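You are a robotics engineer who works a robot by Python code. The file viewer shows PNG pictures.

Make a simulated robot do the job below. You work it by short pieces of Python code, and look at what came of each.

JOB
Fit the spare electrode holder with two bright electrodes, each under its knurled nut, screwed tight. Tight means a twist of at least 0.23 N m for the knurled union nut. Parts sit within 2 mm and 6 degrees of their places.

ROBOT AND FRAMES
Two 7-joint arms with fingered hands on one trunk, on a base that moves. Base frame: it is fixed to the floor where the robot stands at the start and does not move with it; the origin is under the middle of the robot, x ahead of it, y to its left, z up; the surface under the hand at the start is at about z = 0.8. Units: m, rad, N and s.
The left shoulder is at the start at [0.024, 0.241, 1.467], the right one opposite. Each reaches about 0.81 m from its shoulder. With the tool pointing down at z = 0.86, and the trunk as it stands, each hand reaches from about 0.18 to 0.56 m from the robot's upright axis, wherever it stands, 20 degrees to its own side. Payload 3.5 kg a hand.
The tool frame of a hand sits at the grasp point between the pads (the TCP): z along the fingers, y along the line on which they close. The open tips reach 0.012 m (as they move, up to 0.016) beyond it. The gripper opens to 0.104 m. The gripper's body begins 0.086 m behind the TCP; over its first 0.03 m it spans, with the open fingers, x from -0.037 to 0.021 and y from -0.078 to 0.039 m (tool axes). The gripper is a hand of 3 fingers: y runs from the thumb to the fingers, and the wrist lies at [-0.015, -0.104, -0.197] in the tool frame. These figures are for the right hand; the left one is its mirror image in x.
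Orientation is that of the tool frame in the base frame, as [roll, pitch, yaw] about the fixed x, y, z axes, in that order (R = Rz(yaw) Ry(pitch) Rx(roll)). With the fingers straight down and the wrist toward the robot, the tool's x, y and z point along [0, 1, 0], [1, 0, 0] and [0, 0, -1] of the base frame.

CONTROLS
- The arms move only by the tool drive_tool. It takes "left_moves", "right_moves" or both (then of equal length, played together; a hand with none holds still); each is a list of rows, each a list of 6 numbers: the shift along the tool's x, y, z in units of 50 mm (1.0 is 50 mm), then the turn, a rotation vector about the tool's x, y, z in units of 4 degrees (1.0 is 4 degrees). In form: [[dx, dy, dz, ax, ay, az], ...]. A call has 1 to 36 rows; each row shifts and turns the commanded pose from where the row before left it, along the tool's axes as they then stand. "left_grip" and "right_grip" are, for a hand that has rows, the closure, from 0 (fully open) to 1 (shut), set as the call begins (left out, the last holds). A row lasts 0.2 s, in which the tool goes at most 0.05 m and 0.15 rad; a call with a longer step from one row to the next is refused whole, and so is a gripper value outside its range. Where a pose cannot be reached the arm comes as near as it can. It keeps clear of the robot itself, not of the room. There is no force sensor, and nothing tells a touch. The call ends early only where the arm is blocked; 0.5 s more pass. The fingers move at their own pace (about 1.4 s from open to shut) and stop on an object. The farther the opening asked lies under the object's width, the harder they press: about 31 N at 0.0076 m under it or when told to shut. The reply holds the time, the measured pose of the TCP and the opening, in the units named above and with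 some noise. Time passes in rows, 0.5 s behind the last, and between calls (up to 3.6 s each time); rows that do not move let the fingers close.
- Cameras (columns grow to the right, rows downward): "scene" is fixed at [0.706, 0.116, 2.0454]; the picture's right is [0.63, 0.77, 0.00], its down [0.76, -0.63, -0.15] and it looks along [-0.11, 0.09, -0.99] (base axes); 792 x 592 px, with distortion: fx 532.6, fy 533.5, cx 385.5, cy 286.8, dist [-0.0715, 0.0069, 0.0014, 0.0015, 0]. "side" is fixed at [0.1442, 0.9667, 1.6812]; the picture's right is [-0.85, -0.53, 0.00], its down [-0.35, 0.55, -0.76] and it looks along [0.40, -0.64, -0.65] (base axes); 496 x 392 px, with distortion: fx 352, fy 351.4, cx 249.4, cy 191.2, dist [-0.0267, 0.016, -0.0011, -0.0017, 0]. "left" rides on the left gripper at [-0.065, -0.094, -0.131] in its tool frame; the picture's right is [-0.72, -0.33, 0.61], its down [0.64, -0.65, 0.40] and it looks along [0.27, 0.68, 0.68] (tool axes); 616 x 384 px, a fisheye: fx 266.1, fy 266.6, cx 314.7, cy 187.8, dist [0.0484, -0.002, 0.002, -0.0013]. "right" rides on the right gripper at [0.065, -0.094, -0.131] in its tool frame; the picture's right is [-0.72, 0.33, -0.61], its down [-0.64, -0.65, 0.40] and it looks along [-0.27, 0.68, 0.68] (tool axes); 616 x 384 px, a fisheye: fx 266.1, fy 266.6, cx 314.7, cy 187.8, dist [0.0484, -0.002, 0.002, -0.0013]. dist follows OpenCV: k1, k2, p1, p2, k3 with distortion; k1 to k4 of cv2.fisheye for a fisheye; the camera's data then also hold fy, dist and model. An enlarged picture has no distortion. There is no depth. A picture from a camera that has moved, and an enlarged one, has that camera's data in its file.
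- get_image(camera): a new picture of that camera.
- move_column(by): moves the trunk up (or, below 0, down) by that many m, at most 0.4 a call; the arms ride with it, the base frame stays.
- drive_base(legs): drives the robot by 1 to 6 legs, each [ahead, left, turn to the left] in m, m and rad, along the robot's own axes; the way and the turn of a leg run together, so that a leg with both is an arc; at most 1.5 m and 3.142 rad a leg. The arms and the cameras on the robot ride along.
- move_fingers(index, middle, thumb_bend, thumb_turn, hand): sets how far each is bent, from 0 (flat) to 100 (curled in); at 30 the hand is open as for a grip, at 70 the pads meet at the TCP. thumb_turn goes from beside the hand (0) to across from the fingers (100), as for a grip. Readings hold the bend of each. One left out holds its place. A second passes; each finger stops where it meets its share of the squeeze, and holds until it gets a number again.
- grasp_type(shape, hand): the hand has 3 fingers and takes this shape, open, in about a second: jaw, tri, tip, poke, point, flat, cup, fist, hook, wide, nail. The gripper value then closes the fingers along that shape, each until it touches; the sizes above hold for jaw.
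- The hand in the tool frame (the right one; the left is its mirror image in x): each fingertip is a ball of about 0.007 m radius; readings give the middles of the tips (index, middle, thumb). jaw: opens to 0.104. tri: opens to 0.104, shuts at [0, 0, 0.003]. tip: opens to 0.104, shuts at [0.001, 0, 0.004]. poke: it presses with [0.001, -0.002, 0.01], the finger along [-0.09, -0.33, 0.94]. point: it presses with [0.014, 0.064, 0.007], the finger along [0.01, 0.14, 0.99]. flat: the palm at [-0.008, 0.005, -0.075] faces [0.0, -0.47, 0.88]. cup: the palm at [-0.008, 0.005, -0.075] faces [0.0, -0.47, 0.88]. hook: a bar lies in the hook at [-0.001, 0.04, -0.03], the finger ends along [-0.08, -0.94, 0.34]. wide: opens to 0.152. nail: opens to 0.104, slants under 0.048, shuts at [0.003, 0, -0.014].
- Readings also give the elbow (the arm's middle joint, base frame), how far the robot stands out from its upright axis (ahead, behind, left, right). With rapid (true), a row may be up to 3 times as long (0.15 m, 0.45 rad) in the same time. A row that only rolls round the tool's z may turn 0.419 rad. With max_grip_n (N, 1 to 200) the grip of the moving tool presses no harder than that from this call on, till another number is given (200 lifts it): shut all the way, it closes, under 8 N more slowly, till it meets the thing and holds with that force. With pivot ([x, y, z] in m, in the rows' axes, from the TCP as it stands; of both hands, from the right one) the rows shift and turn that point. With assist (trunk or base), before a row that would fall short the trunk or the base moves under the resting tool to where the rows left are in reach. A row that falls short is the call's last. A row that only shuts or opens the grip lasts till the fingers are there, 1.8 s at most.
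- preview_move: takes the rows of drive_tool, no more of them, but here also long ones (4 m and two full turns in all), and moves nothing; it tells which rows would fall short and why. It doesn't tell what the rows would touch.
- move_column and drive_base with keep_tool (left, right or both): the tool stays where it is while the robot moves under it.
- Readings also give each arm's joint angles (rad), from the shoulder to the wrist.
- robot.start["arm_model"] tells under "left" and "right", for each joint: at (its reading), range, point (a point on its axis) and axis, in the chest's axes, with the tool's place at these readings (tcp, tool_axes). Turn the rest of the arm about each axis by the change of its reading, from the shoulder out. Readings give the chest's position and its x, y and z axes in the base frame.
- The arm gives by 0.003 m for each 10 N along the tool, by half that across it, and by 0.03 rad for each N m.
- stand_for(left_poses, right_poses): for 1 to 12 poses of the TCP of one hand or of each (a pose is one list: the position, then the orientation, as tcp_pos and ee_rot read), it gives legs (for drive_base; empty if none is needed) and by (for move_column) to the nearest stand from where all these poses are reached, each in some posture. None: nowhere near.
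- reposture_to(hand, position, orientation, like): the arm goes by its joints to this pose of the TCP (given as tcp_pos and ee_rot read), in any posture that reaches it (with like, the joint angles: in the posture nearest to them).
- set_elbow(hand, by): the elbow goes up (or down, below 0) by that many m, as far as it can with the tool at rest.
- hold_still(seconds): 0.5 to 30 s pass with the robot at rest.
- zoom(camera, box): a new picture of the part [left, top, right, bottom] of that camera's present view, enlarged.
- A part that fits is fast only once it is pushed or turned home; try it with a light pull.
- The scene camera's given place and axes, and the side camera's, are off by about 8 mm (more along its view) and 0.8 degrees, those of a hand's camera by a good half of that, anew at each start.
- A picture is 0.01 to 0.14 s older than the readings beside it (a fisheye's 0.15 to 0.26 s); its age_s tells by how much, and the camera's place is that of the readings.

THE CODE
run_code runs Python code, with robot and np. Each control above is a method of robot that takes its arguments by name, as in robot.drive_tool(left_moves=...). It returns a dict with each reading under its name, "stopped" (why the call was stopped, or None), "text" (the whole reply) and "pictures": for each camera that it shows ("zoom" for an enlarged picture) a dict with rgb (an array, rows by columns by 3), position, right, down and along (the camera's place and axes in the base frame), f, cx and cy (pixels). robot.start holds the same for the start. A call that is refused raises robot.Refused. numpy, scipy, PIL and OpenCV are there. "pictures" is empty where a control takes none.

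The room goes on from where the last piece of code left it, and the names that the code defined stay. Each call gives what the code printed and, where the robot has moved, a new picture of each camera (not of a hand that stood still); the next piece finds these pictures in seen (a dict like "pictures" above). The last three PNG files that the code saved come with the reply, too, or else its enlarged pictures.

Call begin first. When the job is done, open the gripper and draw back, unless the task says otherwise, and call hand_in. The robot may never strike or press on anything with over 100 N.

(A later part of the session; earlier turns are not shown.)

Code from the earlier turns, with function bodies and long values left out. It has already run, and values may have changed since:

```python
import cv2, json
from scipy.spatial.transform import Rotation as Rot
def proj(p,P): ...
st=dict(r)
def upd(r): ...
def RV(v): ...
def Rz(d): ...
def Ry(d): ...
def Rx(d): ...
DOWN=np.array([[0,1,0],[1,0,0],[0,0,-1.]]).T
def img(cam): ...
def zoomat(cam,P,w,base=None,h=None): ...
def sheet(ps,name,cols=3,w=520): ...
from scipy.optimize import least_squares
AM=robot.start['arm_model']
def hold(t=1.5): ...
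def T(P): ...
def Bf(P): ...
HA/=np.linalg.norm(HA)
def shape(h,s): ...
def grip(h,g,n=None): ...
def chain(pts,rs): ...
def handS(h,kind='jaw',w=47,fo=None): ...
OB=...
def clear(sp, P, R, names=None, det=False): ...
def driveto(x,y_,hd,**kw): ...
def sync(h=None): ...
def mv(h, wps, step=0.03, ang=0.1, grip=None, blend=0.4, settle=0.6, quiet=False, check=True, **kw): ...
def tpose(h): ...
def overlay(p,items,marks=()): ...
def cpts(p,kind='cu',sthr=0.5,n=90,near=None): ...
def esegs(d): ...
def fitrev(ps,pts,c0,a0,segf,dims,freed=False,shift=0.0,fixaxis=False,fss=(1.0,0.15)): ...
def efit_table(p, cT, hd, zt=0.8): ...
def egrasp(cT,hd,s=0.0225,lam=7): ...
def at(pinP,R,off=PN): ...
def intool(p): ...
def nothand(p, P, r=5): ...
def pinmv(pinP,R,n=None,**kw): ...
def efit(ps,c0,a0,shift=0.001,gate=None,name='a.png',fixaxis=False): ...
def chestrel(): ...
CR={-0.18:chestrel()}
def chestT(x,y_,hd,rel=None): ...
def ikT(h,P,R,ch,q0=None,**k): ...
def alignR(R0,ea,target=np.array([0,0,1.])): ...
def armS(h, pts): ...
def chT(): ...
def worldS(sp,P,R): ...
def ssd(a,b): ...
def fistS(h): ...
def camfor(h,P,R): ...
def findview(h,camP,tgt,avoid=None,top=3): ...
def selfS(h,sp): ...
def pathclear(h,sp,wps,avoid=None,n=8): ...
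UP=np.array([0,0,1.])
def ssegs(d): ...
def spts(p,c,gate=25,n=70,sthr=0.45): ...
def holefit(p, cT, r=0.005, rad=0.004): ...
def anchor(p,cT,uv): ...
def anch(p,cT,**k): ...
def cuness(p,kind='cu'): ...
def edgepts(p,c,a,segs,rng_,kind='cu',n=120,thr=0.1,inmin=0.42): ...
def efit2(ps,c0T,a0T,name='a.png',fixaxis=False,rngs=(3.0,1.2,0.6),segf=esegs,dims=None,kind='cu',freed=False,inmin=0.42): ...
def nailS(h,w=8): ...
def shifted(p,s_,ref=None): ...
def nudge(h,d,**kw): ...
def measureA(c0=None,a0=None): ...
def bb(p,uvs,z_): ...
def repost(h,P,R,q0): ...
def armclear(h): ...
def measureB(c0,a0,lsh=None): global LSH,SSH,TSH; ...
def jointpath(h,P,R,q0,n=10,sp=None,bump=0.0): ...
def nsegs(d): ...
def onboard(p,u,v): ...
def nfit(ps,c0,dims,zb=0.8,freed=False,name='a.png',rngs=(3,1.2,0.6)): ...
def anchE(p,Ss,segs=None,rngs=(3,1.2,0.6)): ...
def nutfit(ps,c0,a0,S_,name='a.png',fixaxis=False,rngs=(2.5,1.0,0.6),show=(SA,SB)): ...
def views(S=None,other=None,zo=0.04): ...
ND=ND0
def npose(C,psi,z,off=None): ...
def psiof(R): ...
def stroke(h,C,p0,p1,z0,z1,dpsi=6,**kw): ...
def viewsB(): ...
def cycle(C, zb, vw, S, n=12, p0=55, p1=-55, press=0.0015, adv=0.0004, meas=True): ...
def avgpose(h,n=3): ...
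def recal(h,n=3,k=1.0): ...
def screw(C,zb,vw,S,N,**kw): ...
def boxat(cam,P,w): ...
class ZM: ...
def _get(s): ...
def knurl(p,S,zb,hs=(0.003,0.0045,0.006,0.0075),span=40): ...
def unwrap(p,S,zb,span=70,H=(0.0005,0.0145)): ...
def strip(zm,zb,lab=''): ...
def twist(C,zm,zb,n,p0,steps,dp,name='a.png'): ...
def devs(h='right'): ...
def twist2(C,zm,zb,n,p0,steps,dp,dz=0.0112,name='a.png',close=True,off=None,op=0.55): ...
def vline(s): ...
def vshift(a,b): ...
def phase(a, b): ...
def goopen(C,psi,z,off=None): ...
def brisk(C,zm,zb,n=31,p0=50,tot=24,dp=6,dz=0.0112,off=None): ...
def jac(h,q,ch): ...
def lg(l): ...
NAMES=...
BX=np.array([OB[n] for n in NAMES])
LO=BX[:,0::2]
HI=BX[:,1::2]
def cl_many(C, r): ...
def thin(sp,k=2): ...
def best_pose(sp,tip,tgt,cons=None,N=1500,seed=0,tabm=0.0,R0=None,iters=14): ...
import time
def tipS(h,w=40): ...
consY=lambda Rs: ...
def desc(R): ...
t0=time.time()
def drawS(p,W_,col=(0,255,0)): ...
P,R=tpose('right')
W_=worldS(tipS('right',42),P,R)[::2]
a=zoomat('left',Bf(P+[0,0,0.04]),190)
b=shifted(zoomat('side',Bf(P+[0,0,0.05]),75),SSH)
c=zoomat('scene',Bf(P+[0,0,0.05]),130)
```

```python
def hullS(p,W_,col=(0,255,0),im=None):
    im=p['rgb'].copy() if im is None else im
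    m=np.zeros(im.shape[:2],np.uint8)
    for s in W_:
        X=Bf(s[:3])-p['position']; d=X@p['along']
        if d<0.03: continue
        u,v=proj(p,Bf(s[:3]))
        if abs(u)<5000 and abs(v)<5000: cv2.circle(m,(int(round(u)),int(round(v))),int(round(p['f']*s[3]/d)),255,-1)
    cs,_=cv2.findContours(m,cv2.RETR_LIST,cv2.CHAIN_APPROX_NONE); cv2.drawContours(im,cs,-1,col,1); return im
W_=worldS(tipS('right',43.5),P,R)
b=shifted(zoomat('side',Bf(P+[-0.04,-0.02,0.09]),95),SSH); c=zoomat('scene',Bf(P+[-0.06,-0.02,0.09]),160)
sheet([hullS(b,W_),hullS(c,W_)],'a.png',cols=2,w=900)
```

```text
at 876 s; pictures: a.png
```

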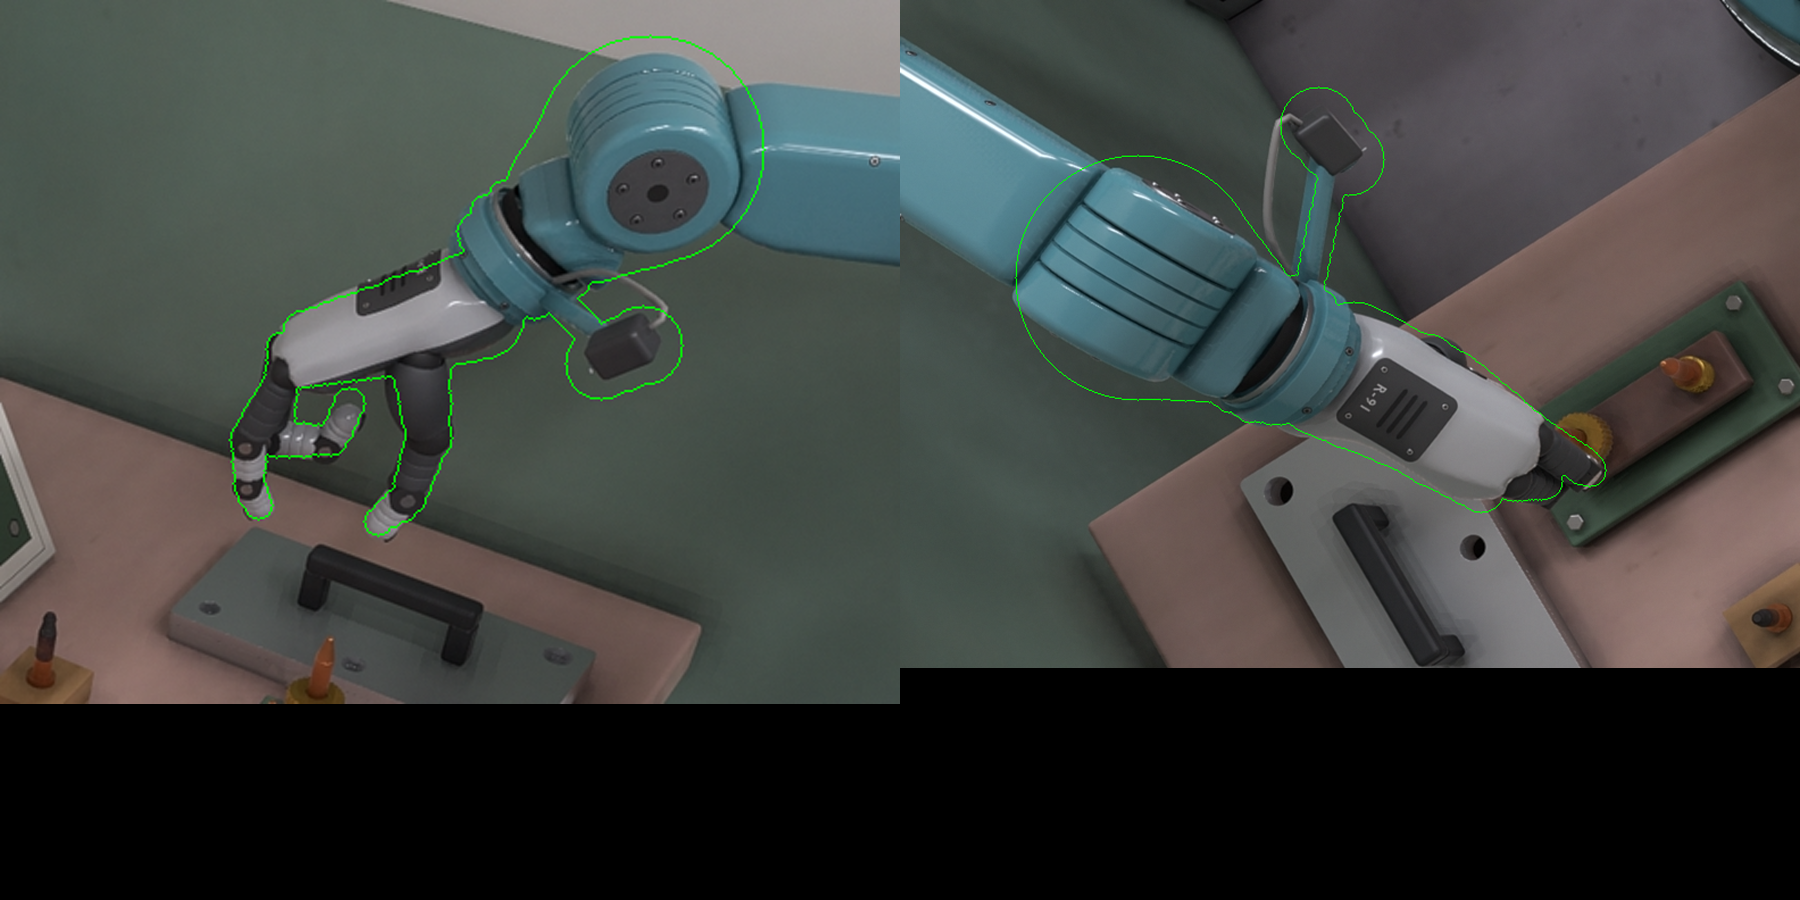

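```python
PIN={}
for h in ('left','right'):
    sp=tipS(h,42)
    for xy in ((0.742,0.35),(0.745,0.385),(0.745,0.41),(0.745,0.49)):
        for nm,az0 in (('L',-45),('C',0),('R',45)):
            def cons(Rs,az0=az0):
                a=Rs@HA; az=np.degrees(np.arctan2(a[:,1],a[:,0]))
                return consY(Rs)-0.001*np.maximum(np.abs(az-az0)-22,0)
            s,R=best_pose(sp,np.array([0,0,0.0035]),np.r_[xy,0.8095],cons,N=250,iters=12)
            PIN[h,xy,nm]=(s,R)
            if s>0.007: print(h,xy,nm,round(s*1000,1),desc(R),clear(sp,np.r_[xy,0.8095]-R@[0,0,0.0035],R,det=True))
```

```text
left (0.742, 0.35) L 11.0 HAaz -23 el -46 x[0.62 0.73 0.28] y[ 0.74 -0.66  0.08] {'sign': 11.2, 'valve': 16.6, 'black': 16.6, 'cyl': 11.0, 'table': 0.1}
left (0.742, 0.35) C 16.0 HAaz 20 el -49 x[-0.57  0.79 -0.23] y[0.8  0.59 0.03] {'sign': 16.1, 'valve': 16.0, 'cyl': 17.4, 'table': 1.6}
left (0.742, 0.35) R 15.2 HAaz 23 el -49 x[-0.56  0.81 -0.17] y[0.81 0.58 0.06] {'sign': 15.3, 'valve': 20.5, 'cyl': 16.8, 'table': 0.9}
left (0.745, 0.385) L 7.3 HAaz -23 el -48 x[0.74 0.53 0.42] y[ 0.6  -0.8  -0.04] {'sign': 7.5, 'valve': 7.8, 'black': 7.4, 'cyl': 21.0, 'plugs': 29.9, 'table': 0.1}
left (0.745, 0.385) C 14.0 HAaz 2 el -46 x[0.33 0.87 0.36] y[ 0.93 -0.37  0.05] {'sign': 14.1, 'valve': 14.4, 'black': 19.7, 'cyl': 14.0, 'plugs': 28.8, 'table': 1.1}
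left (0.745, 0.385) R 14.5 HAaz 24 el -48 x[-0.53  0.84 -0.13] y[0.84 0.54 0.08] {'sign': 14.5, 'valve': 16.3, 'black': 14.5, 'cyl': 28.9, 'table': 0.3}
left (0.745, 0.41) C 11.7 HAaz 5 el -47 x[0.42 0.79 0.46] y[ 0.89 -0.45 -0.03] {'sign': 11.9, 'valve': 13.2, 'black': 11.8, 'cyl': 11.7, 'plugs': 24.5, 'table': 0.2}
left (0.745, 0.41) R 7.6 HAaz 33 el -48 x[-0.56  0.83 -0.03] y[0.82 0.56 0.09] {'sign': 7.8, 'valve': 20.0, 'black': 7.9, 'wall': 29.7, 'table': -0.0}
left (0.745, 0.49) L 7.7 HAaz -23 el -48 x[0.73 0.54 0.42] y[ 0.6  -0.8  -0.03] {'sign': 7.8, 'valve': 7.7, 'black': 10.9, 'gauge': 7.7, 'plugs': 29.7, 'table': 0.2}
left (0.745, 0.49) C 13.4 HAaz 14 el -50 x[-0.49  0.84 -0.23] y[0.86 0.51 0.01] {'sign': 13.4, 'valve': 15.6, 'black': 13.4, 'feed': 24.3, 'gauge': 13.8, 'table': 2.0}
left (0.745, 0.49) R 8.5 HAaz 23 el -51 x[-0.53  0.84 -0.13] y[0.84 0.54 0.02] {'sign': 8.8, 'valve': 20.3, 'black': 8.5, 'wall': 29.2, 'table': 1.9}
right (0.742, 0.35) L 15.2 HAaz -23 el -49 x[0.56 0.81 0.17] y[ 0.82 -0.57  0.06] {'sign': 15.3, 'valve': 23.2, 'black': 24.6, 'cyl': 15.6, 'table': 0.9}
right (0.742, 0.35) C 15.7 HAaz 1 el -49 x[0.23 0.95 0.21] y[ 0.97 -0.24  0.04] {'sign': 15.8, 'valve': 25.2, 'black': 24.5, 'cyl': 15.7, 'wall': 29.6, 'table': 1.4}
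right (0.742, 0.35) R 10.7 HAaz 23 el -46 x[-0.61  0.74 -0.27] y[0.75 0.65 0.08] {'sign': 10.8, 'valve': 20.5, 'cyl': 10.8, 'table': 0.1}
right (0.745, 0.385) L 10.4 HAaz -23 el -50 x[0.53 0.83 0.14] y[ 0.84 -0.54  0.03] {'sign': 10.4, 'valve': 19.3, 'black': 10.4, 'wall': 29.7, 'table': 1.6}
right (0.745, 0.385) C 16.3 HAaz -7 el -49 x[0.43 0.86 0.28] y[ 0.89 -0.45  0.02] {'sign': 16.4, 'valve': 16.4, 'black': 23.2, 'cyl': 16.5, 'table': 1.9}
right (0.745, 0.385) R 10.5 HAaz 23 el -44 x[-0.04  0.94  0.34] y[1.   0.02 0.09] {'sign': 10.6, 'valve': 19.3, 'black': 26.2, 'cyl': 10.6, 'wall': 27.2, 'table': 0.0}
right (0.745, 0.41) C 14.4 HAaz 13 el -46 x[0.09 0.95 0.29] y[ 0.99 -0.12  0.07] {'sign': 14.5, 'valve': 14.4, 'black': 19.6, 'cyl': 17.0, 'wall': 27.3, 'table': 0.5}
right (0.745, 0.41) R 10.7 HAaz 23 el -44 x[-0.03  0.94  0.35] y[1.   0.   0.08] {'sign': 10.7, 'valve': 17.0, 'black': 23.5, 'cyl': 10.8, 'wall': 26.9, 'table': 0.3}
right (0.745, 0.49) L 10.6 HAaz -24 el -49 x[0.48 0.87 0.07] y[ 0.87 -0.49  0.07] {'sign': 10.6, 'legL': 29.2, 'valve': 19.7, 'black': 10.8, 'gauge': 10.7, 'wall': 28.6, 'table': 0.6}
right (0.745, 0.49) C 11.3 HAaz 5 el -47 x[-0.49  0.78 -0.39] y[0.84 0.54 0.01] {'sign': 12.0, 'legL': 24.8, 'valve': 11.5, 'black': 11.3, 'feed': 17.1, 'gauge': 11.8, 'plugs': 28.9, 'table': 1.3}
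at 876 s; pictures: none, as the robot has not moved
```

```python
print(st['stands out'],st['trunk travel left (down, up)'],np.round(AM['left']['range'],2).tolist())
spF=handS('left','flat'); tipF=np.array([11,106,-19.5])*1e-3
NA=np.array([0.7734,0.4464]); NB=np.array([0.743,0.365])
sA,RA=best_pose(spF,tipF,np.r_[NA,0.826],R0=Rz(33)@DOWN,tabm=0.012,iters=18)
sM,RM=best_pose(spF,tipF,np.r_[(NA+NB)/2,0.822],R0=RA,tabm=0.012,iters=18)
sB,RB=best_pose(spF,tipF,np.r_[NB,0.822],R0=RM,tabm=0.012,iters=18)
for s,R in ((sA,RA),(sM,RM),(sB,RB)): print(round(s*1000,1),desc(R))
print('const R',[round(1000*clear(spF,np.r_[NA+(NB-NA)*t,0.821]-RA@tipF,RA,names=NAMES)) for t in np.linspace(0,1,7)])
spT=handS('left','jaw',42)
for tl in (0.03,0.07,0.12):
    cons=lambda Rs:-0.3*np.maximum(np.abs(Rs[:,2,1])-0.05,0)-0.3*np.maximum(np.abs(Rs[:,2,0])-tl,0)
    for xy in (NB,NB+[0,-0.015],NB+[-0.007,0],NB+[0.007,-0.01]):
        s,R=best_pose(spT,np.array([0,0,0.0035]),np.r_[xy,0.810],cons,R0=Rz(33)@DOWN,iters=16); print('tri',tl,xy,round(s*1000,1),desc(R))
```

```text
[0.518, 0.24, 0.302, 0.578] [-0.405, 0.35] [[-1.15, 2.97], [-0.4, 2.57], [-2.57, 2.57], [0.03, 2.51], [-2.86, 2.86], [-2.01, 2.01], [-3.0, 3.0]]
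20.8 HAaz 51 el -59 x[-0.34  0.89  0.29] y[ 0.9   0.4  -0.17]
21.9 HAaz 19 el -68 x[-0.37  0.93 -0.02] y[ 0.9   0.35 -0.27]
23.4 HAaz 4 el -72 x[-0.42  0.9  -0.11] y[ 0.87  0.36 -0.34]
const R [17, 10, 8, 4, 2, -1, -4]
tri 0.03 [0.743 0.365] 9.9 HAaz 14 el -50 x[-0.28  0.96 -0.03] y[0.96 0.28 0.05]
tri 0.03 [0.743 0.35 ] 9.9 HAaz 14 el -50 x[-0.28  0.96 -0.03] y[0.96 0.28 0.05]
tri 0.03 [0.736 0.365] 11.4 HAaz 21 el -50 x[-0.32  0.95  0.03] y[0.95 0.32 0.05]
tri 0.03 [0.75  0.355] 2.8 HAaz 10 el -50 x[-0.2   0.98 -0.03] y[0.98 0.2  0.05]
tri 0.07 [0.743 0.365] 10.5 HAaz 17 el -50 x[-0.34  0.94 -0.05] y[0.94 0.34 0.05]
tri 0.07 [0.743 0.35 ] 10.5 HAaz 17 el -50 x[-0.34  0.94 -0.05] y[0.94 0.34 0.05]
tri 0.07 [0.736 0.365] 11.8 HAaz 14 el -50 x[-0.17  0.98  0.07] y[0.99 0.16 0.05]
tri 0.07 [0.75  0.355] 4.7 HAaz 15 el -50 x[-0.34  0.94 -0.07] y[0.94 0.35 0.05]
tri 0.12 [0.743 0.365] 10.5 HAaz 13 el -50 x[-0.27  0.96 -0.05] y[0.96 0.28 0.05]
tri 0.12 [0.743 0.35 ] 10.5 HAaz 13 el -50 x[-0.27  0.96 -0.05] y[0.96 0.28 0.05]
tri 0.12 [0.736 0.365] 12.3 HAaz 12 el -50 x[-0.08  0.99  0.12] y[1.   0.07 0.05]
tri 0.12 [0.75  0.355] 7.3 HAaz 15 el -50 x[-0.38  0.92 -0.12] y[0.92 0.39 0.05]
at 876 s; pictures: none, as the robot has not moved
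```

```python
def sph_d(sp,P,R):
    C=sp[:,:3]@R.T+P
    q=np.maximum(LO-C[:,None,:],C[:,None,:]-HI)
    return (np.linalg.norm(np.maximum(q,0),axis=2)+np.minimum(q.max(2),0)-sp[:,3,None]).min(1)
def optpath(sp,tip,X0,R0,freeP,freeR,goal=0.024,wsm=1.0,wR=0.05,zmin=None,nfev=25):
    # X0: tip positions, R0: rotations
    X0=np.array(X0,float); n=len(X0); sp=sp[::2].copy(); sp[:,3]+=0.0005
    idx=[(i,0) for i in range(n) if freeP[i]]+[(i,1) for i in range(n) if freeR[i]]
    def un(x):
        X=X0.copy(); Rs=list(R0)
        for k,(i,t) in enumerate(idx):
            if t==0: X[i]=X0[i]+x[3*k:3*k+3]
            else: Rs[i]=RV(x[3*k:3*k+3]*8)@R0[i]
        return X,Rs
    def f(x):
        X,Rs=un(x); o=[]
        for i in range(n):
            d=sph_d(sp,X[i]-Rs[i]@tip,Rs[i]); v=np.maximum(goal-d,0); o.append([np.sqrt(np.sqrt((v**4).sum()+1e-16))*3])
            o.append([5*max((X0[:,2].min() if zmin is None else zmin)-X[i,2],0)])
        for i in range(n-1):
            o.append(wsm*0.15*(X[i+1]-X[i])); o.append(wR*Rot.from_matrix(Rs[i+1]@Rs[i].T).as_rotvec())
        for i in range(1,n-1):
            if freeP[i]: o.append(wsm*0.5*(X[i+1]+X[i-1]-2*X[i]))
        return np.concatenate(o)
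    s=least_squares(f,np.zeros(3*len(idx)),diff_step=None,x_scale=0.01,max_nfev=nfev)
    return un(s.x)
def dense(sp,tip,X,Rs,k=3):
    out=[]
    for i in range(len(X)-1):
        rv=Rot.from_matrix(Rs[i].T@Rs[i+1]).as_rotvec(); Pa=X[i]-Rs[i]@tip; Pb=X[i+1]-Rs[i+1]@tip
        out.append(min(round(1000*sph_d(sp,Pa+(Pb-Pa)*t,Rs[i]@RV(rv*t)).min()) for t in np.linspace(0,1,k+1)))
    return out
t0=time.time()
RA=Rz(30)@Rx(0)@DOWN
sA,RA=best_pose(spF,tipF,np.r_[NA,0.828],lambda Rs:-0.05*np.maximum(np.abs(Rs[:,2,0])-0.1,0),R0=Rz(33)@DOWN,tabm=0.012,iters=18); print(sA,desc(RA))
# entry: from above the cylinder/valve gap to hover over the nut
wp=np.array([[0.60,0.37,0.97],[0.665,0.385,0.935],[0.70,0.40,0.90],[*NA,0.832]])
def resample(wp,n):
    L=np.r_[0,np.cumsum(np.linalg.norm(np.diff(wp,axis=0),axis=1))]; s=np.linspace(0,L[-1],n)
    return np.c_[[np.interp(s,L,wp[:,i]) for i in range(3)]].T
n=11; X=resample(wp,n)
Xin,Rin=optpath(spF,tipF,X,[RA]*n,[0]+[1]*(n-2)+[0],[1]*(n-1)+[0])
print(dense(spF,tipF,Xin,Rin))
for x,R in zip(Xin,Rin): print(np.round(x,3),desc(R))
print(time.time()-t0)
```

```text
0.020557045600682937 HAaz 40 el -58 x[-0.56  0.83  0.07] y[ 0.82  0.56 -0.09]
[54, 42, 30, 23, 23, 24, 24, 24, 22, 17]
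[0.6  0.37 0.97] HAaz 40 el -58 x[-0.56  0.83  0.07] y[ 0.82  0.56 -0.09]
[0.621 0.375 0.959] HAaz 40 el -58 x[-0.56  0.83  0.07] y[ 0.82  0.56 -0.09]
[0.641 0.379 0.947] HAaz 40 el -58 x[-0.56  0.83  0.07] y[ 0.82  0.56 -0.09]
[0.66  0.385 0.935] HAaz 40 el -58 x[-0.56  0.83  0.07] y[ 0.82  0.56 -0.09]
[0.677 0.391 0.92 ] HAaz 40 el -58 x[-0.56  0.83  0.07] y[ 0.82  0.56 -0.09]
[0.693 0.399 0.905] HAaz 40 el -57 x[-0.56  0.83  0.07] y[ 0.82  0.56 -0.08]
[0.708 0.407 0.888] HAaz 40 el -57 x[-0.55  0.83  0.07] y[ 0.83  0.56 -0.07]
[0.723 0.416 0.872] HAaz 40 el -57 x[-0.55  0.83  0.07] y[ 0.83  0.56 -0.07]
[0.739 0.425 0.857] HAaz 40 el -56 x[-0.55  0.83  0.07] y[ 0.83  0.56 -0.05]
[0.755 0.435 0.844] HAaz 41 el -56 x[-0.56  0.82  0.08] y[ 0.82  0.57 -0.06]
[0.773 0.446 0.832] HAaz 40 el -58 x[-0.56  0.83  0.07] y[ 0.82  0.56 -0.09]
6.57699990272522
at 876 s; pictures: none, as the robot has not moved
```

```python
NB=np.array([0.740,0.365]); ZT=0.8195
n=7; X=np.array([np.r_[NA+(NB-NA)*t,ZT] for t in np.linspace(0,1,n)])
def slerp(Ra,Rb,t): return Ra@RV(Rot.from_matrix(Ra.T@Rb).as_rotvec()*t)
Xd,Rd=optpath(spF,tipF,X,[slerp(RA,RB,t*0.6) for t in np.linspace(0,1,n)],[0]*n,[1]*n,goal=0.021,wR=0.06)
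print(dense(spF,tipF,[Xin[-1]]+list(Xd),[RA]+Rd))
for x,R in zip(Xd,Rd): print(np.round(x,3),desc(R))
n=9; X=resample(np.array([[*NB,ZT+0.012],[0.70,0.365,0.89],[0.665,0.365,0.935],[0.60,0.37,0.97]]),n)
Xo,Ro=optpath(spF,tipF,X,[slerp(Rd[-1],RA,t) for t in np.linspace(0,1,n)],[0]+[1]*(n-2)+[0],[1]*(n-1)+[0])
print(dense(spF,tipF,[Xd[-1]]+list(Xo),[Rd[-1]]+Ro))
sP,RP=best_pose(spT,np.array([0,0,0.0035]),np.r_[NB,0.810],lambda Rs:-0.3*np.maximum(np.abs(Rs[:,2,1])-0.05,0)-0.3*np.maximum(np.abs(Rs[:,2,0])-0.07,0),R0=Rz(20)@DOWN,iters=16); print(sP,desc(RP))
keys=[(Xin[0]-Rin[0]@tipF,Rin[0]),(Xin[6]-Rin[6]@tipF,Rin[6]),(Xd[0]-Rd[0]@tipF,Rd[0]),(Xd[-1]-Rd[-1]@tipF,Rd[-1]),(np.r_[NB,0.8135],RP)]
rg=np.array(AM['left']['range']); res=[]
for tr in (-0.18,-0.27):
  for hd in (-50,-35,-20,0):
    for yb in (0.1,0.2,0.3,0.4,0.5):
        ch=chestT(0.01,yb,hd,rel=CR[tr]); q=np.array([0.6,0.5,0,1.0,0,-0.5,0]); ok=True; m=9; cl=9; qs=[]
        for P,R in keys:
            q,e,pts=ikT('left',P,R,ch,q0=q)
            if e>0.002: ok=False; break
            m=min(m,np.minimum(q-rg[:,0],rg[:,1]-q).min()); cl=min(cl,clear(armS('left',pts),np.zeros(3),np.eye(3))); qs.append(q)
        if ok: print(tr,hd,yb,'margin',round(m,2),'clear',round(cl,3),np.round(qs[2],2),np.round(qs[4],2))
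```

```text
[17, 20, 20, 20, 21, 21, 20]
[0.773 0.446 0.82 ] HAaz 43 el -61 x[-0.53  0.84  0.11] y[ 0.83  0.54 -0.14]
[0.768 0.433 0.82 ] HAaz 41 el -63 x[-0.52  0.85  0.09] y[ 0.83  0.52 -0.18]
[0.762 0.419 0.82 ] HAaz 40 el -64 x[-0.51  0.86  0.08] y[ 0.83  0.51 -0.2 ]
[0.757 0.406 0.82 ] HAaz 40 el -66 x[-0.51  0.86  0.07] y[ 0.83  0.51 -0.23]
[0.751 0.392 0.82 ] HAaz 39 el -68 x[-0.5   0.86  0.06] y[ 0.83  0.5  -0.26]
[0.746 0.379 0.82 ] HAaz 38 el -70 x[-0.49  0.87  0.06] y[ 0.82  0.49 -0.29]
[0.74  0.365 0.82 ] HAaz 37 el -72 x[-0.49  0.87  0.04] y[ 0.82  0.47 -0.33]
[20, 23, 24, 23, 23, 27, 37, 52, 58]
0.01132424621474322 HAaz 8 el -50 x[-0.1   0.99  0.03] y[0.99 0.1  0.05]
-0.18 -50 0.1 margin 0.07 clear 0.034 [ 0.26  0.34  1.14  1.32 -0.26 -1.25  0.26] [ 0.17  0.4   1.13  1.22  0.19 -0.93 -0.23]
-0.18 -50 0.2 margin 0.09 clear 0.034 [ 0.36  0.2   0.99  1.4  -0.43 -1.31  0.41] [ 0.25  0.27  0.94  1.34 -0.02 -0.97  0.01]
-0.18 -50 0.3 margin 0.07 clear 0.034 [ 0.44  0.12  0.79  1.35 -0.56 -1.36  0.62] [ 0.33  0.21  0.72  1.33 -0.22 -0.99  0.27]
-0.18 -50 0.4 margin 0.09 clear 0.034 [ 0.56  0.1   0.56  1.17 -0.63 -1.4   0.87] [ 0.46  0.19  0.48  1.18 -0.39 -1.01  0.56]
-0.18 -50 0.5 margin 0.05 clear 0.034 [ 0.79  0.1   0.36  0.77 -0.66 -1.36  1.16] [ 0.68  0.17  0.27  0.85 -0.54 -0.98  0.84]
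-0.18 -35 0.1 margin 0.16 clear 0.034 [ 0.47  0.29  0.75  1.16 -0.36 -1.22  0.39] [ 0.42  0.37  0.72  1.07  0.07 -0.87 -0.1 ]
-0.18 -35 0.2 margin 0.15 clear 0.034 [ 0.54  0.16  0.61  1.18 -0.5  -1.27  0.56] [ 0.47  0.25  0.55  1.13 -0.14 -0.9   0.15]
-0.18 -35 0.3 margin 0.08 clear 0.034 [ 0.64  0.08  0.42  1.05 -0.59 -1.31  0.79] [ 0.56  0.16  0.35  1.04 -0.32 -0.92  0.42]
-0.18 -35 0.4 margin 0.05 clear 0.034 [ 0.84  0.03  0.24  0.69 -0.64 -1.28  1.08] [ 0.76  0.09  0.16  0.75 -0.5  -0.88  0.72]
-0.18 -20 0.1 margin 0.17 clear 0.034 [ 0.75  0.22  0.38  0.79 -0.42 -1.11  0.55] [ 0.75  0.29  0.36  0.68 -0.04 -0.71  0.  ]
-0.18 -20 0.2 margin 0.14 clear 0.034 [ 0.81  0.08  0.27  0.73 -0.54 -1.15  0.75] [ 0.78  0.15  0.23  0.68 -0.25 -0.73  0.29]
-0.18 -20 0.3 margin 0.05 clear 0.036 [ 1.07 -0.01  0.1   0.23 -0.62 -1.03  1.1 ] [ 1.03  0.04  0.08  0.23 -0.54 -0.6   0.71]
-0.27 -35 0.2 margin 0.05 clear 0.034 [ 0.69  0.02  0.79  1.52 -0.64 -1.47  0.26] [ 0.61  0.09  0.78  1.5  -0.23 -1.2  -0.13]
-0.27 -35 0.5 margin 0.05 clear 0.034 [ 1.44  0.3  -1.71  0.72  1.06 -1.39  1.71] [ 1.43  0.4  -1.79  0.86  0.82 -1.05  1.55]
-0.27 -20 0.1 margin 0.05 clear 0.034 [ 0.82  0.05  0.63  1.24 -0.59 -1.37  0.23] [ 0.77  0.12  0.63  1.2  -0.17 -1.1  -0.22]
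-0.27 -20 0.3 margin 0.05 clear 0.034 [ 1.43  0.5  -1.69  1.04  0.96 -1.33  1.6 ] [ 1.41  0.56 -1.74  1.08  0.74 -0.93  1.39]
-0.27 -20 0.4 margin 0.05 clear 0.034 [ 1.42  0.12 -1.66  0.59  0.98 -1.32  1.52] [ 1.4   0.23 -1.72  0.73  0.79 -0.94  1.34]
-0.27 0 0.1 margin 0.05 clear 0.034 [ 1.33  0.19 -1.22  0.45  0.68 -1.11  0.93] [ 1.3   0.18 -1.15  0.33  0.84 -0.64  0.39]
at 876 s; pictures: none, as the robot has not moved
```

```python
shape('right','fist')
mv('left',[(np.array([0.33,0.16,0.96]),Rz(-38)@Ry(-25)@DOWN),(np.array([0.33,0.40,1.02]),Rz(0)@DOWN)])
mv('right',[(np.array([0.36,-0.07,1.02]),Rz(15)@DOWN),(np.array([0.30,0.06,1.04]),Rz(10)@DOWN)])
print(st['stands out'])
for h in ('left','right'):
    q,e,pts=ikT(h,*tpose(h),chT(),q0=[0.3,0.3,0,1.8,0,-1.0,0]); print(h,np.round(q,2),e,np.round(pts[3],3))
```

```text
left T [0.3304 0.4009 1.0211] dev mm [0.4 0.9 1.1] deg [ 0.    0.03 -0.14] w 0.0001 q [0.387, 0.387, -0.555, 2.346, 0.15, -1.864, 0.693] elbT [0.0864 0.5901 1.049 ]
right T [0.3009 0.0621 1.0395] dev mm [ 0.9  2.1 -0.5] deg [ 0.11 -0.31  0.29] w 0.0 q [0.494, 0.803, -0.639, 2.496, 0.524, -1.672, 0.862] elbT [ 0.0867 -0.1972  1.118 ]
[0.442, 0.24, 0.411, 0.52]
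left [ 0.2  -0.05 -0.27  2.34 -0.17 -1.86  0.17] 2.8389783563239597e-05 [0.041 0.467 1.015]
right [ 0.21  0.16 -0.17  2.46  0.18 -1.95  0.15] 0.006817712973626572 [ 0.047 -0.035  1.018]
at 884 s; pictures: scene, right, left, side
```

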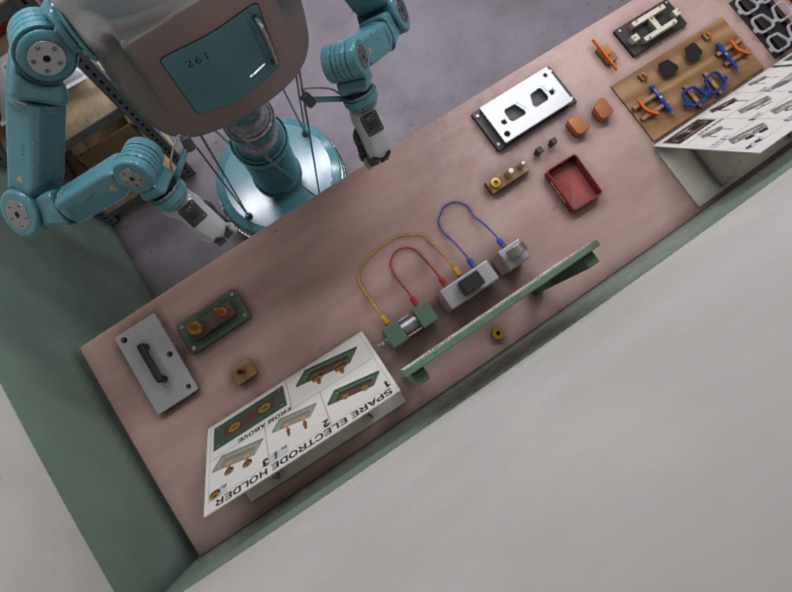

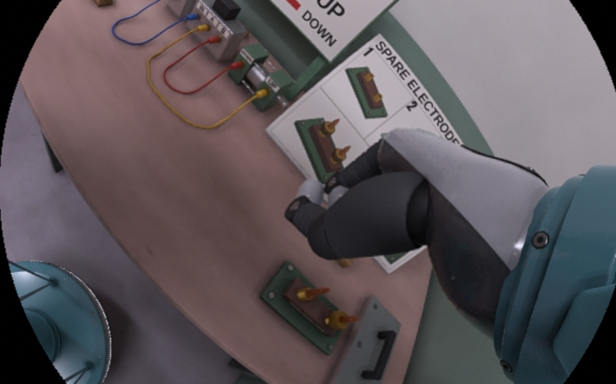

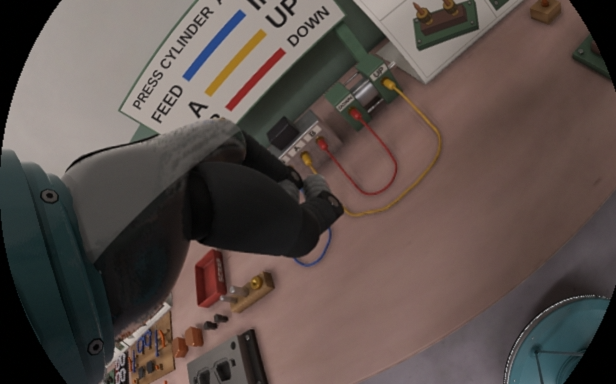

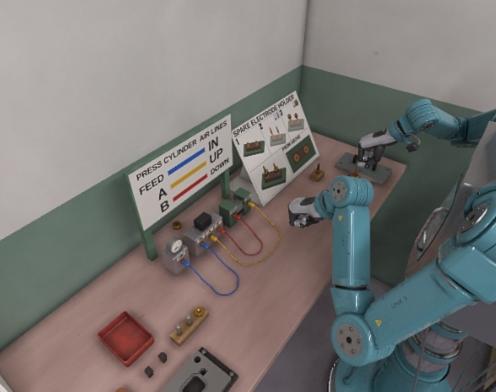

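```python
mv('right',[(np.array([0.33,0.07,1.00]),Rz(5)@DOWN)])
r=upd(robot.set_elbow(hand='right',by=-0.05)); print(st['right_joint angles'],T(st['right_elbow']),st['stands out'])
driveto(0.005,0.2,-32); sync()
print(tpose('left')[0],tpose('right')[0],T(st['right_elbow']),chT()[0],st['trunk travel left (down, up)'])
ch=chT(); q=np.array([0.6,0.2,0.4,1.1,-0.4,-1.2,0.5])
for P,R in keys:
    q,e,pts=ikT('left',P,R,ch,q0=q); print(np.round(q,2),round(e,4),clear(armS('left',pts),np.zeros(3),np.eye(3),det=True),np.round(pts[3],3))
```

```text
right T [0.3324 0.0725 0.9992] dev mm [ 2.4  2.5 -0.8] deg [-0.24  0.07  0.19] w 0.0 q [0.482, 0.705, -0.724, 2.327, 0.367, -1.616, 0.881] elbT [ 0.0913 -0.1751  1.098 ]
[0.288, 0.466, -0.463, 2.323, 0.234, -1.702, 0.585] [ 0.056  -0.1163  1.0467] [0.445, 0.24, 0.411, 0.436]
base [  0.0114   0.2002 -30.8023] [] [0.446, 0.24, 0.411, 0.436]
[0.4301 0.1288 1.0209] [ 0.2649 -0.1545  0.9988] [-0.0678 -0.1792  1.0478] [0.0271 0.1921 1.3099] [-0.405, 0.349]
[ 0.25 -0.22  0.25  2.1  -0.74 -1.79  0.54] 0.0 {} [0.208 0.295 1.023]
[ 0.4  -0.03  0.4   1.55 -0.57 -1.44  0.66] 0.0 {} [0.276 0.327 1.033]
[ 0.62  0.18  0.46  0.93 -0.5  -1.17  0.69] 0.0 {} [0.354 0.354 1.072]
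[ 0.64  0.07  0.48  1.07 -0.41 -1.39  0.6 ] 0.0 {} [0.344 0.322 1.072]
[ 0.57  0.26  0.39  0.87 -0.17 -0.77  0.25] 0.0 {} [0.354 0.38  1.07 ]
at 891 s; pictures: scene, right, left, side
```

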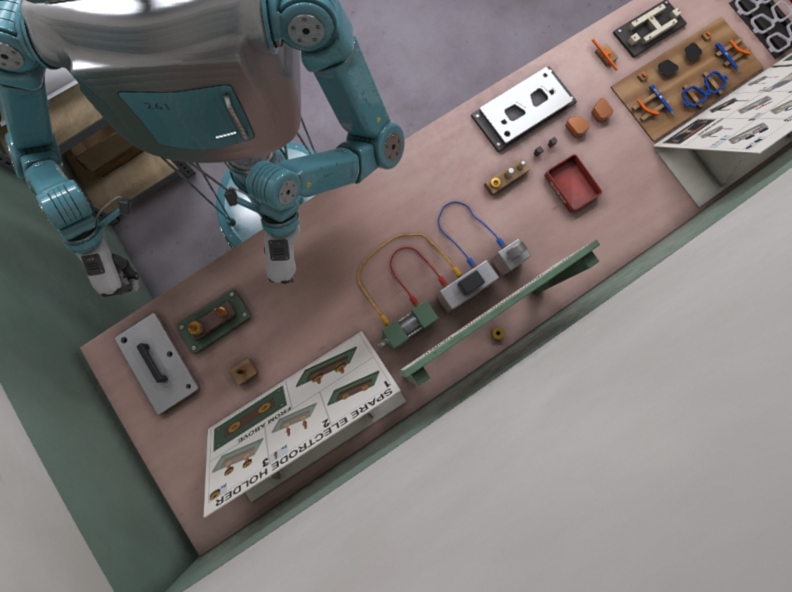

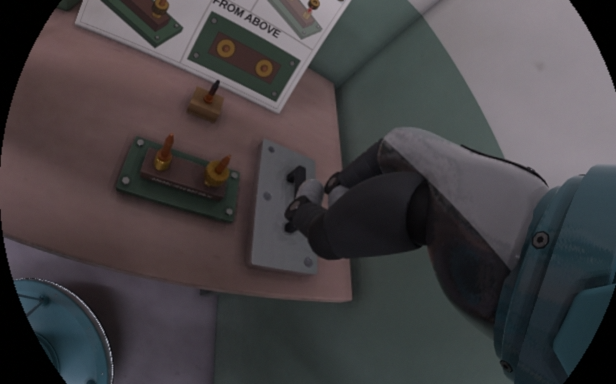

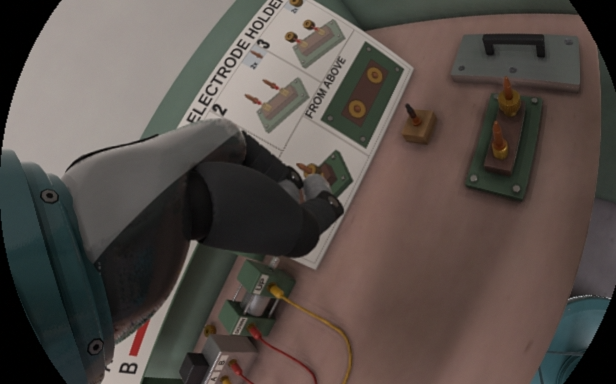

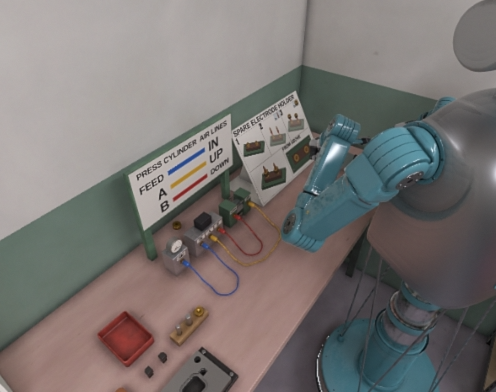

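```python
shape('left','flat'); hold(0.5); print(st['left_fingertips'],st['left_bend'])
P0=Xin[0]-Rin[0]@tipF
w=[(np.array([0.50,0.22,1.0]),Rz(5)@DOWN),(P0,Rin[0])]
print(pathclear('left',spF,w))
mv('left',w)
print(armclear('left'))
def boxdraw(p,im,names,col=(255,255,0)):
    for n_ in names:
        b=OB[n_]; V=np.array([[x,y,z] for x in b[0:2] for y in b[2:4] for z in b[4:6]])
        for i in range(8):
            for j in range(i):
                if bin(i^j).count('1')==1:
                    pts=[V[i]+(V[j]-V[i])*t for t in np.linspace(0,1,12)]
                    pts=[q for q in pts if (Bf(q)-p['position'])@p['along']>0.01]
                    uv=np.array([proj(p,Bf(q)) for q in pts])
                    if len(uv)>1 and np.abs(uv).max()<2e4: cv2.polylines(im,[uv.astype(np.int32)],False,col,1)
    return im
def look(sp,h='left',tgt=None,names=('sign','valve','black','cyl'),wl=170,name='a.png',nut=None):
    P,R=tpose(h); W_=worldS(sp,P,R); tgt=np.array([0.70,0.39,0.90]) if tgt is None else np.array(tgt)
    b=shifted(zoomat('side',Bf(tgt),110),SSH); c=zoomat('scene',Bf(tgt),170); a=img(h)
    ims=[boxdraw(b,hullS(b,W_),names),boxdraw(c,hullS(c,W_),names),boxdraw(a,a['rgb'].copy(),names)]
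    sheet(ims,name,cols=3,w=660); print(clear(sp,P,R,det=True))
look(spF)
```

```text
[[-0.0117, 0.0955, -0.0236], [0.0111, 0.1059, -0.0189], [-0.0409, 0.0558, -0.0473]] [0.0, 0.0, 70.0, 0.0]
[134, 123, 113, 103, 94, 85, 82, 81, 83, 88, 95, 98, 98, 93, 84, 70]
left T [0.5169 0.2983 0.959 ] dev mm [-0.  -2.9 -0.3] deg [-0.1   0.1  -0.26] w 0.0 q [0.202, 0.164, -0.019, 2.093, -0.403, -2.014, 0.906] elbT [0.2541 0.3982 1.0223]
({}, array([0.2533, 0.3939, 1.0179]))
{}
at 896 s; pictures: scene, left, side, a.png
```

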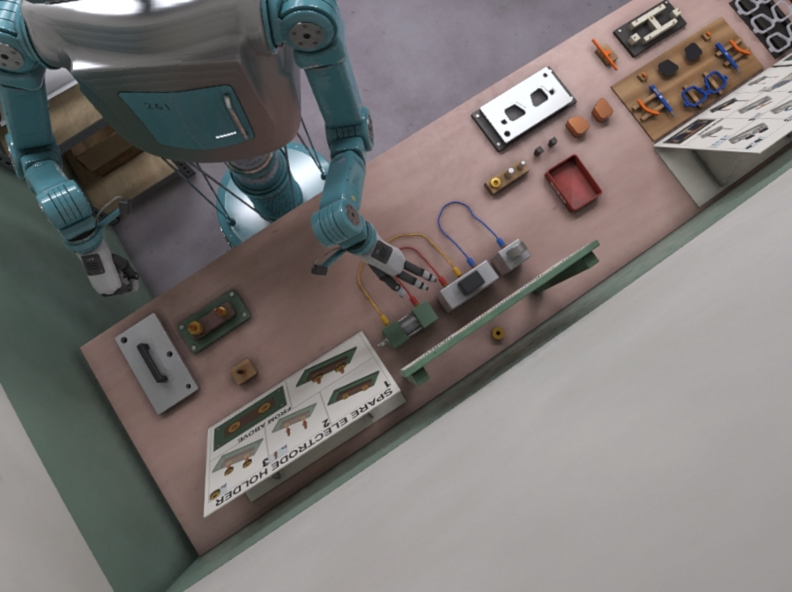

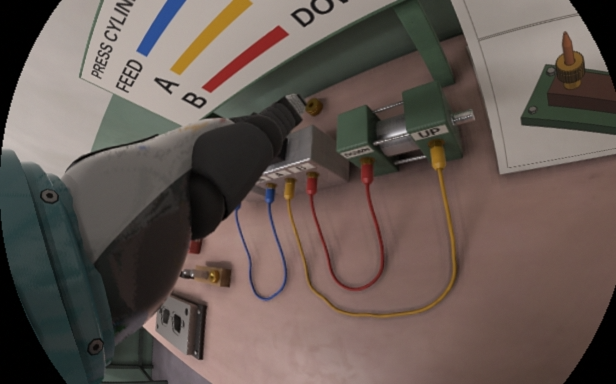

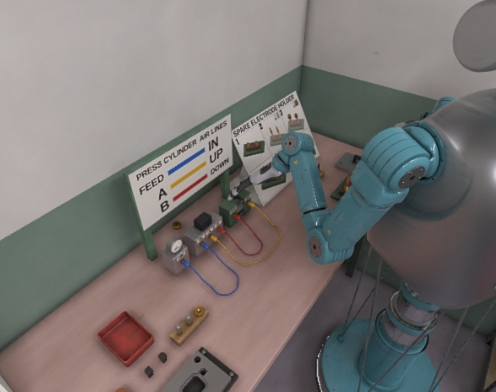

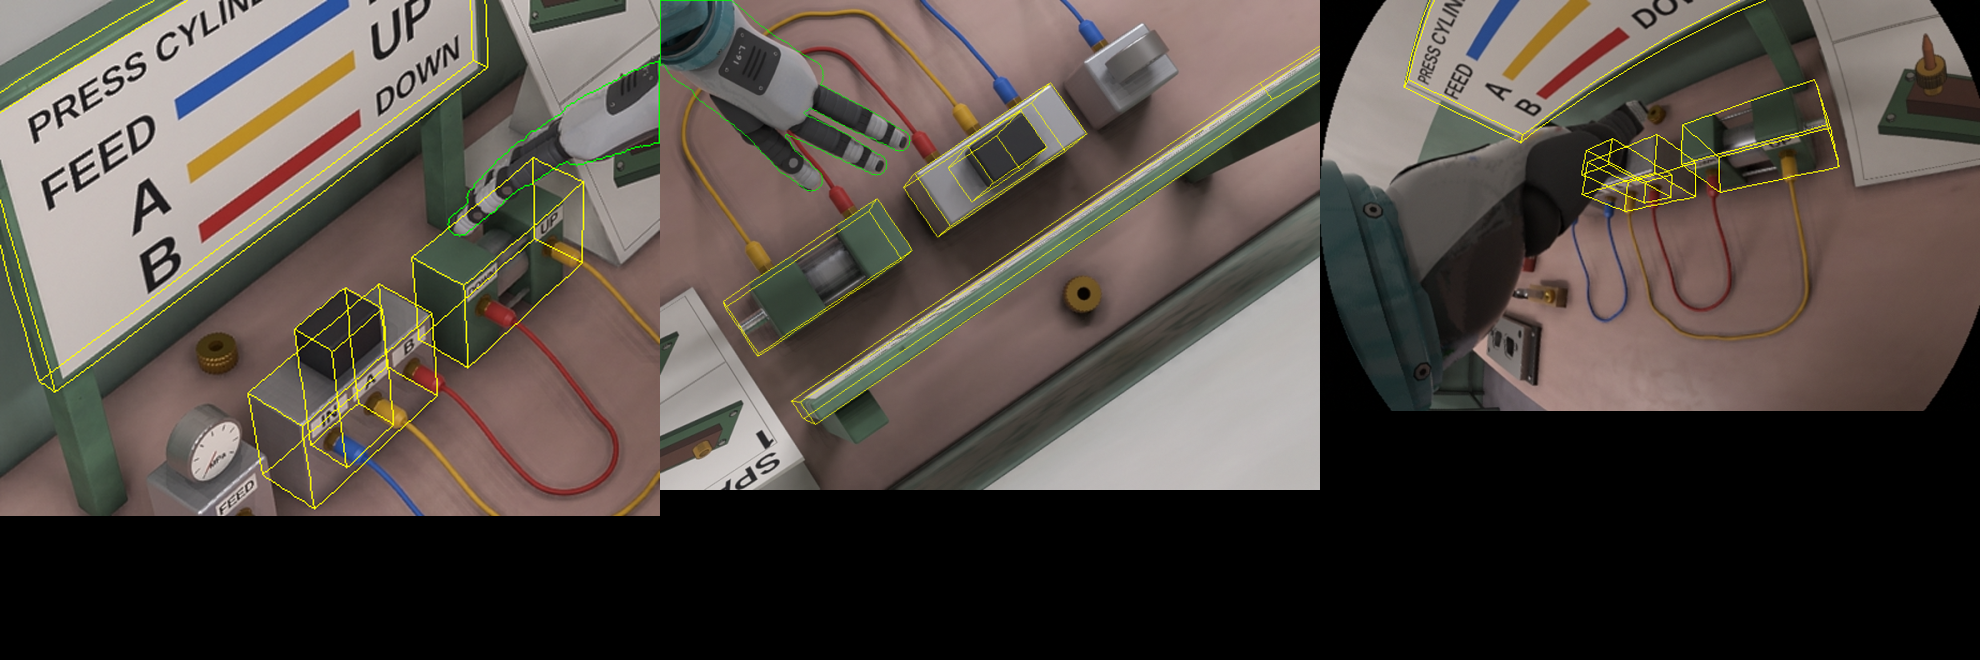

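```python
def fpath(X,Rs,tip=tipF): return [(x-R@tip,R) for x,R in zip(X,Rs)]
mv('left',fpath(Xin[1:5],Rin[1:5]),step=0.012)
Vn=[zoomat('left',Bf(np.r_[NA,0.807]),60),zoomat('scene',Bf(np.r_[NA,0.807]),50),zoomat('side',Bf(np.r_[NA,0.807]),36)]
sheet([overlay(p,[(Bf(np.r_[NA,0.80]),UP,nsegs(ND))]) for p in Vn],'b.png',cols=3,w=500)
look(spF)
```

```text
left T [0.5943 0.322  0.908 ] dev mm [ 0.5 -0.5 -1.2] deg [-0.18  0.12 -0.27] w 0.0 q [0.291, 0.22, 0.079, 1.733, -0.311, -1.728, 0.915] elbT [0.2851 0.3948 1.0291]
{'valve': 29.0, 'black': 23.7}
at 899 s; pictures: scene, left, side, b.png, a.png
```

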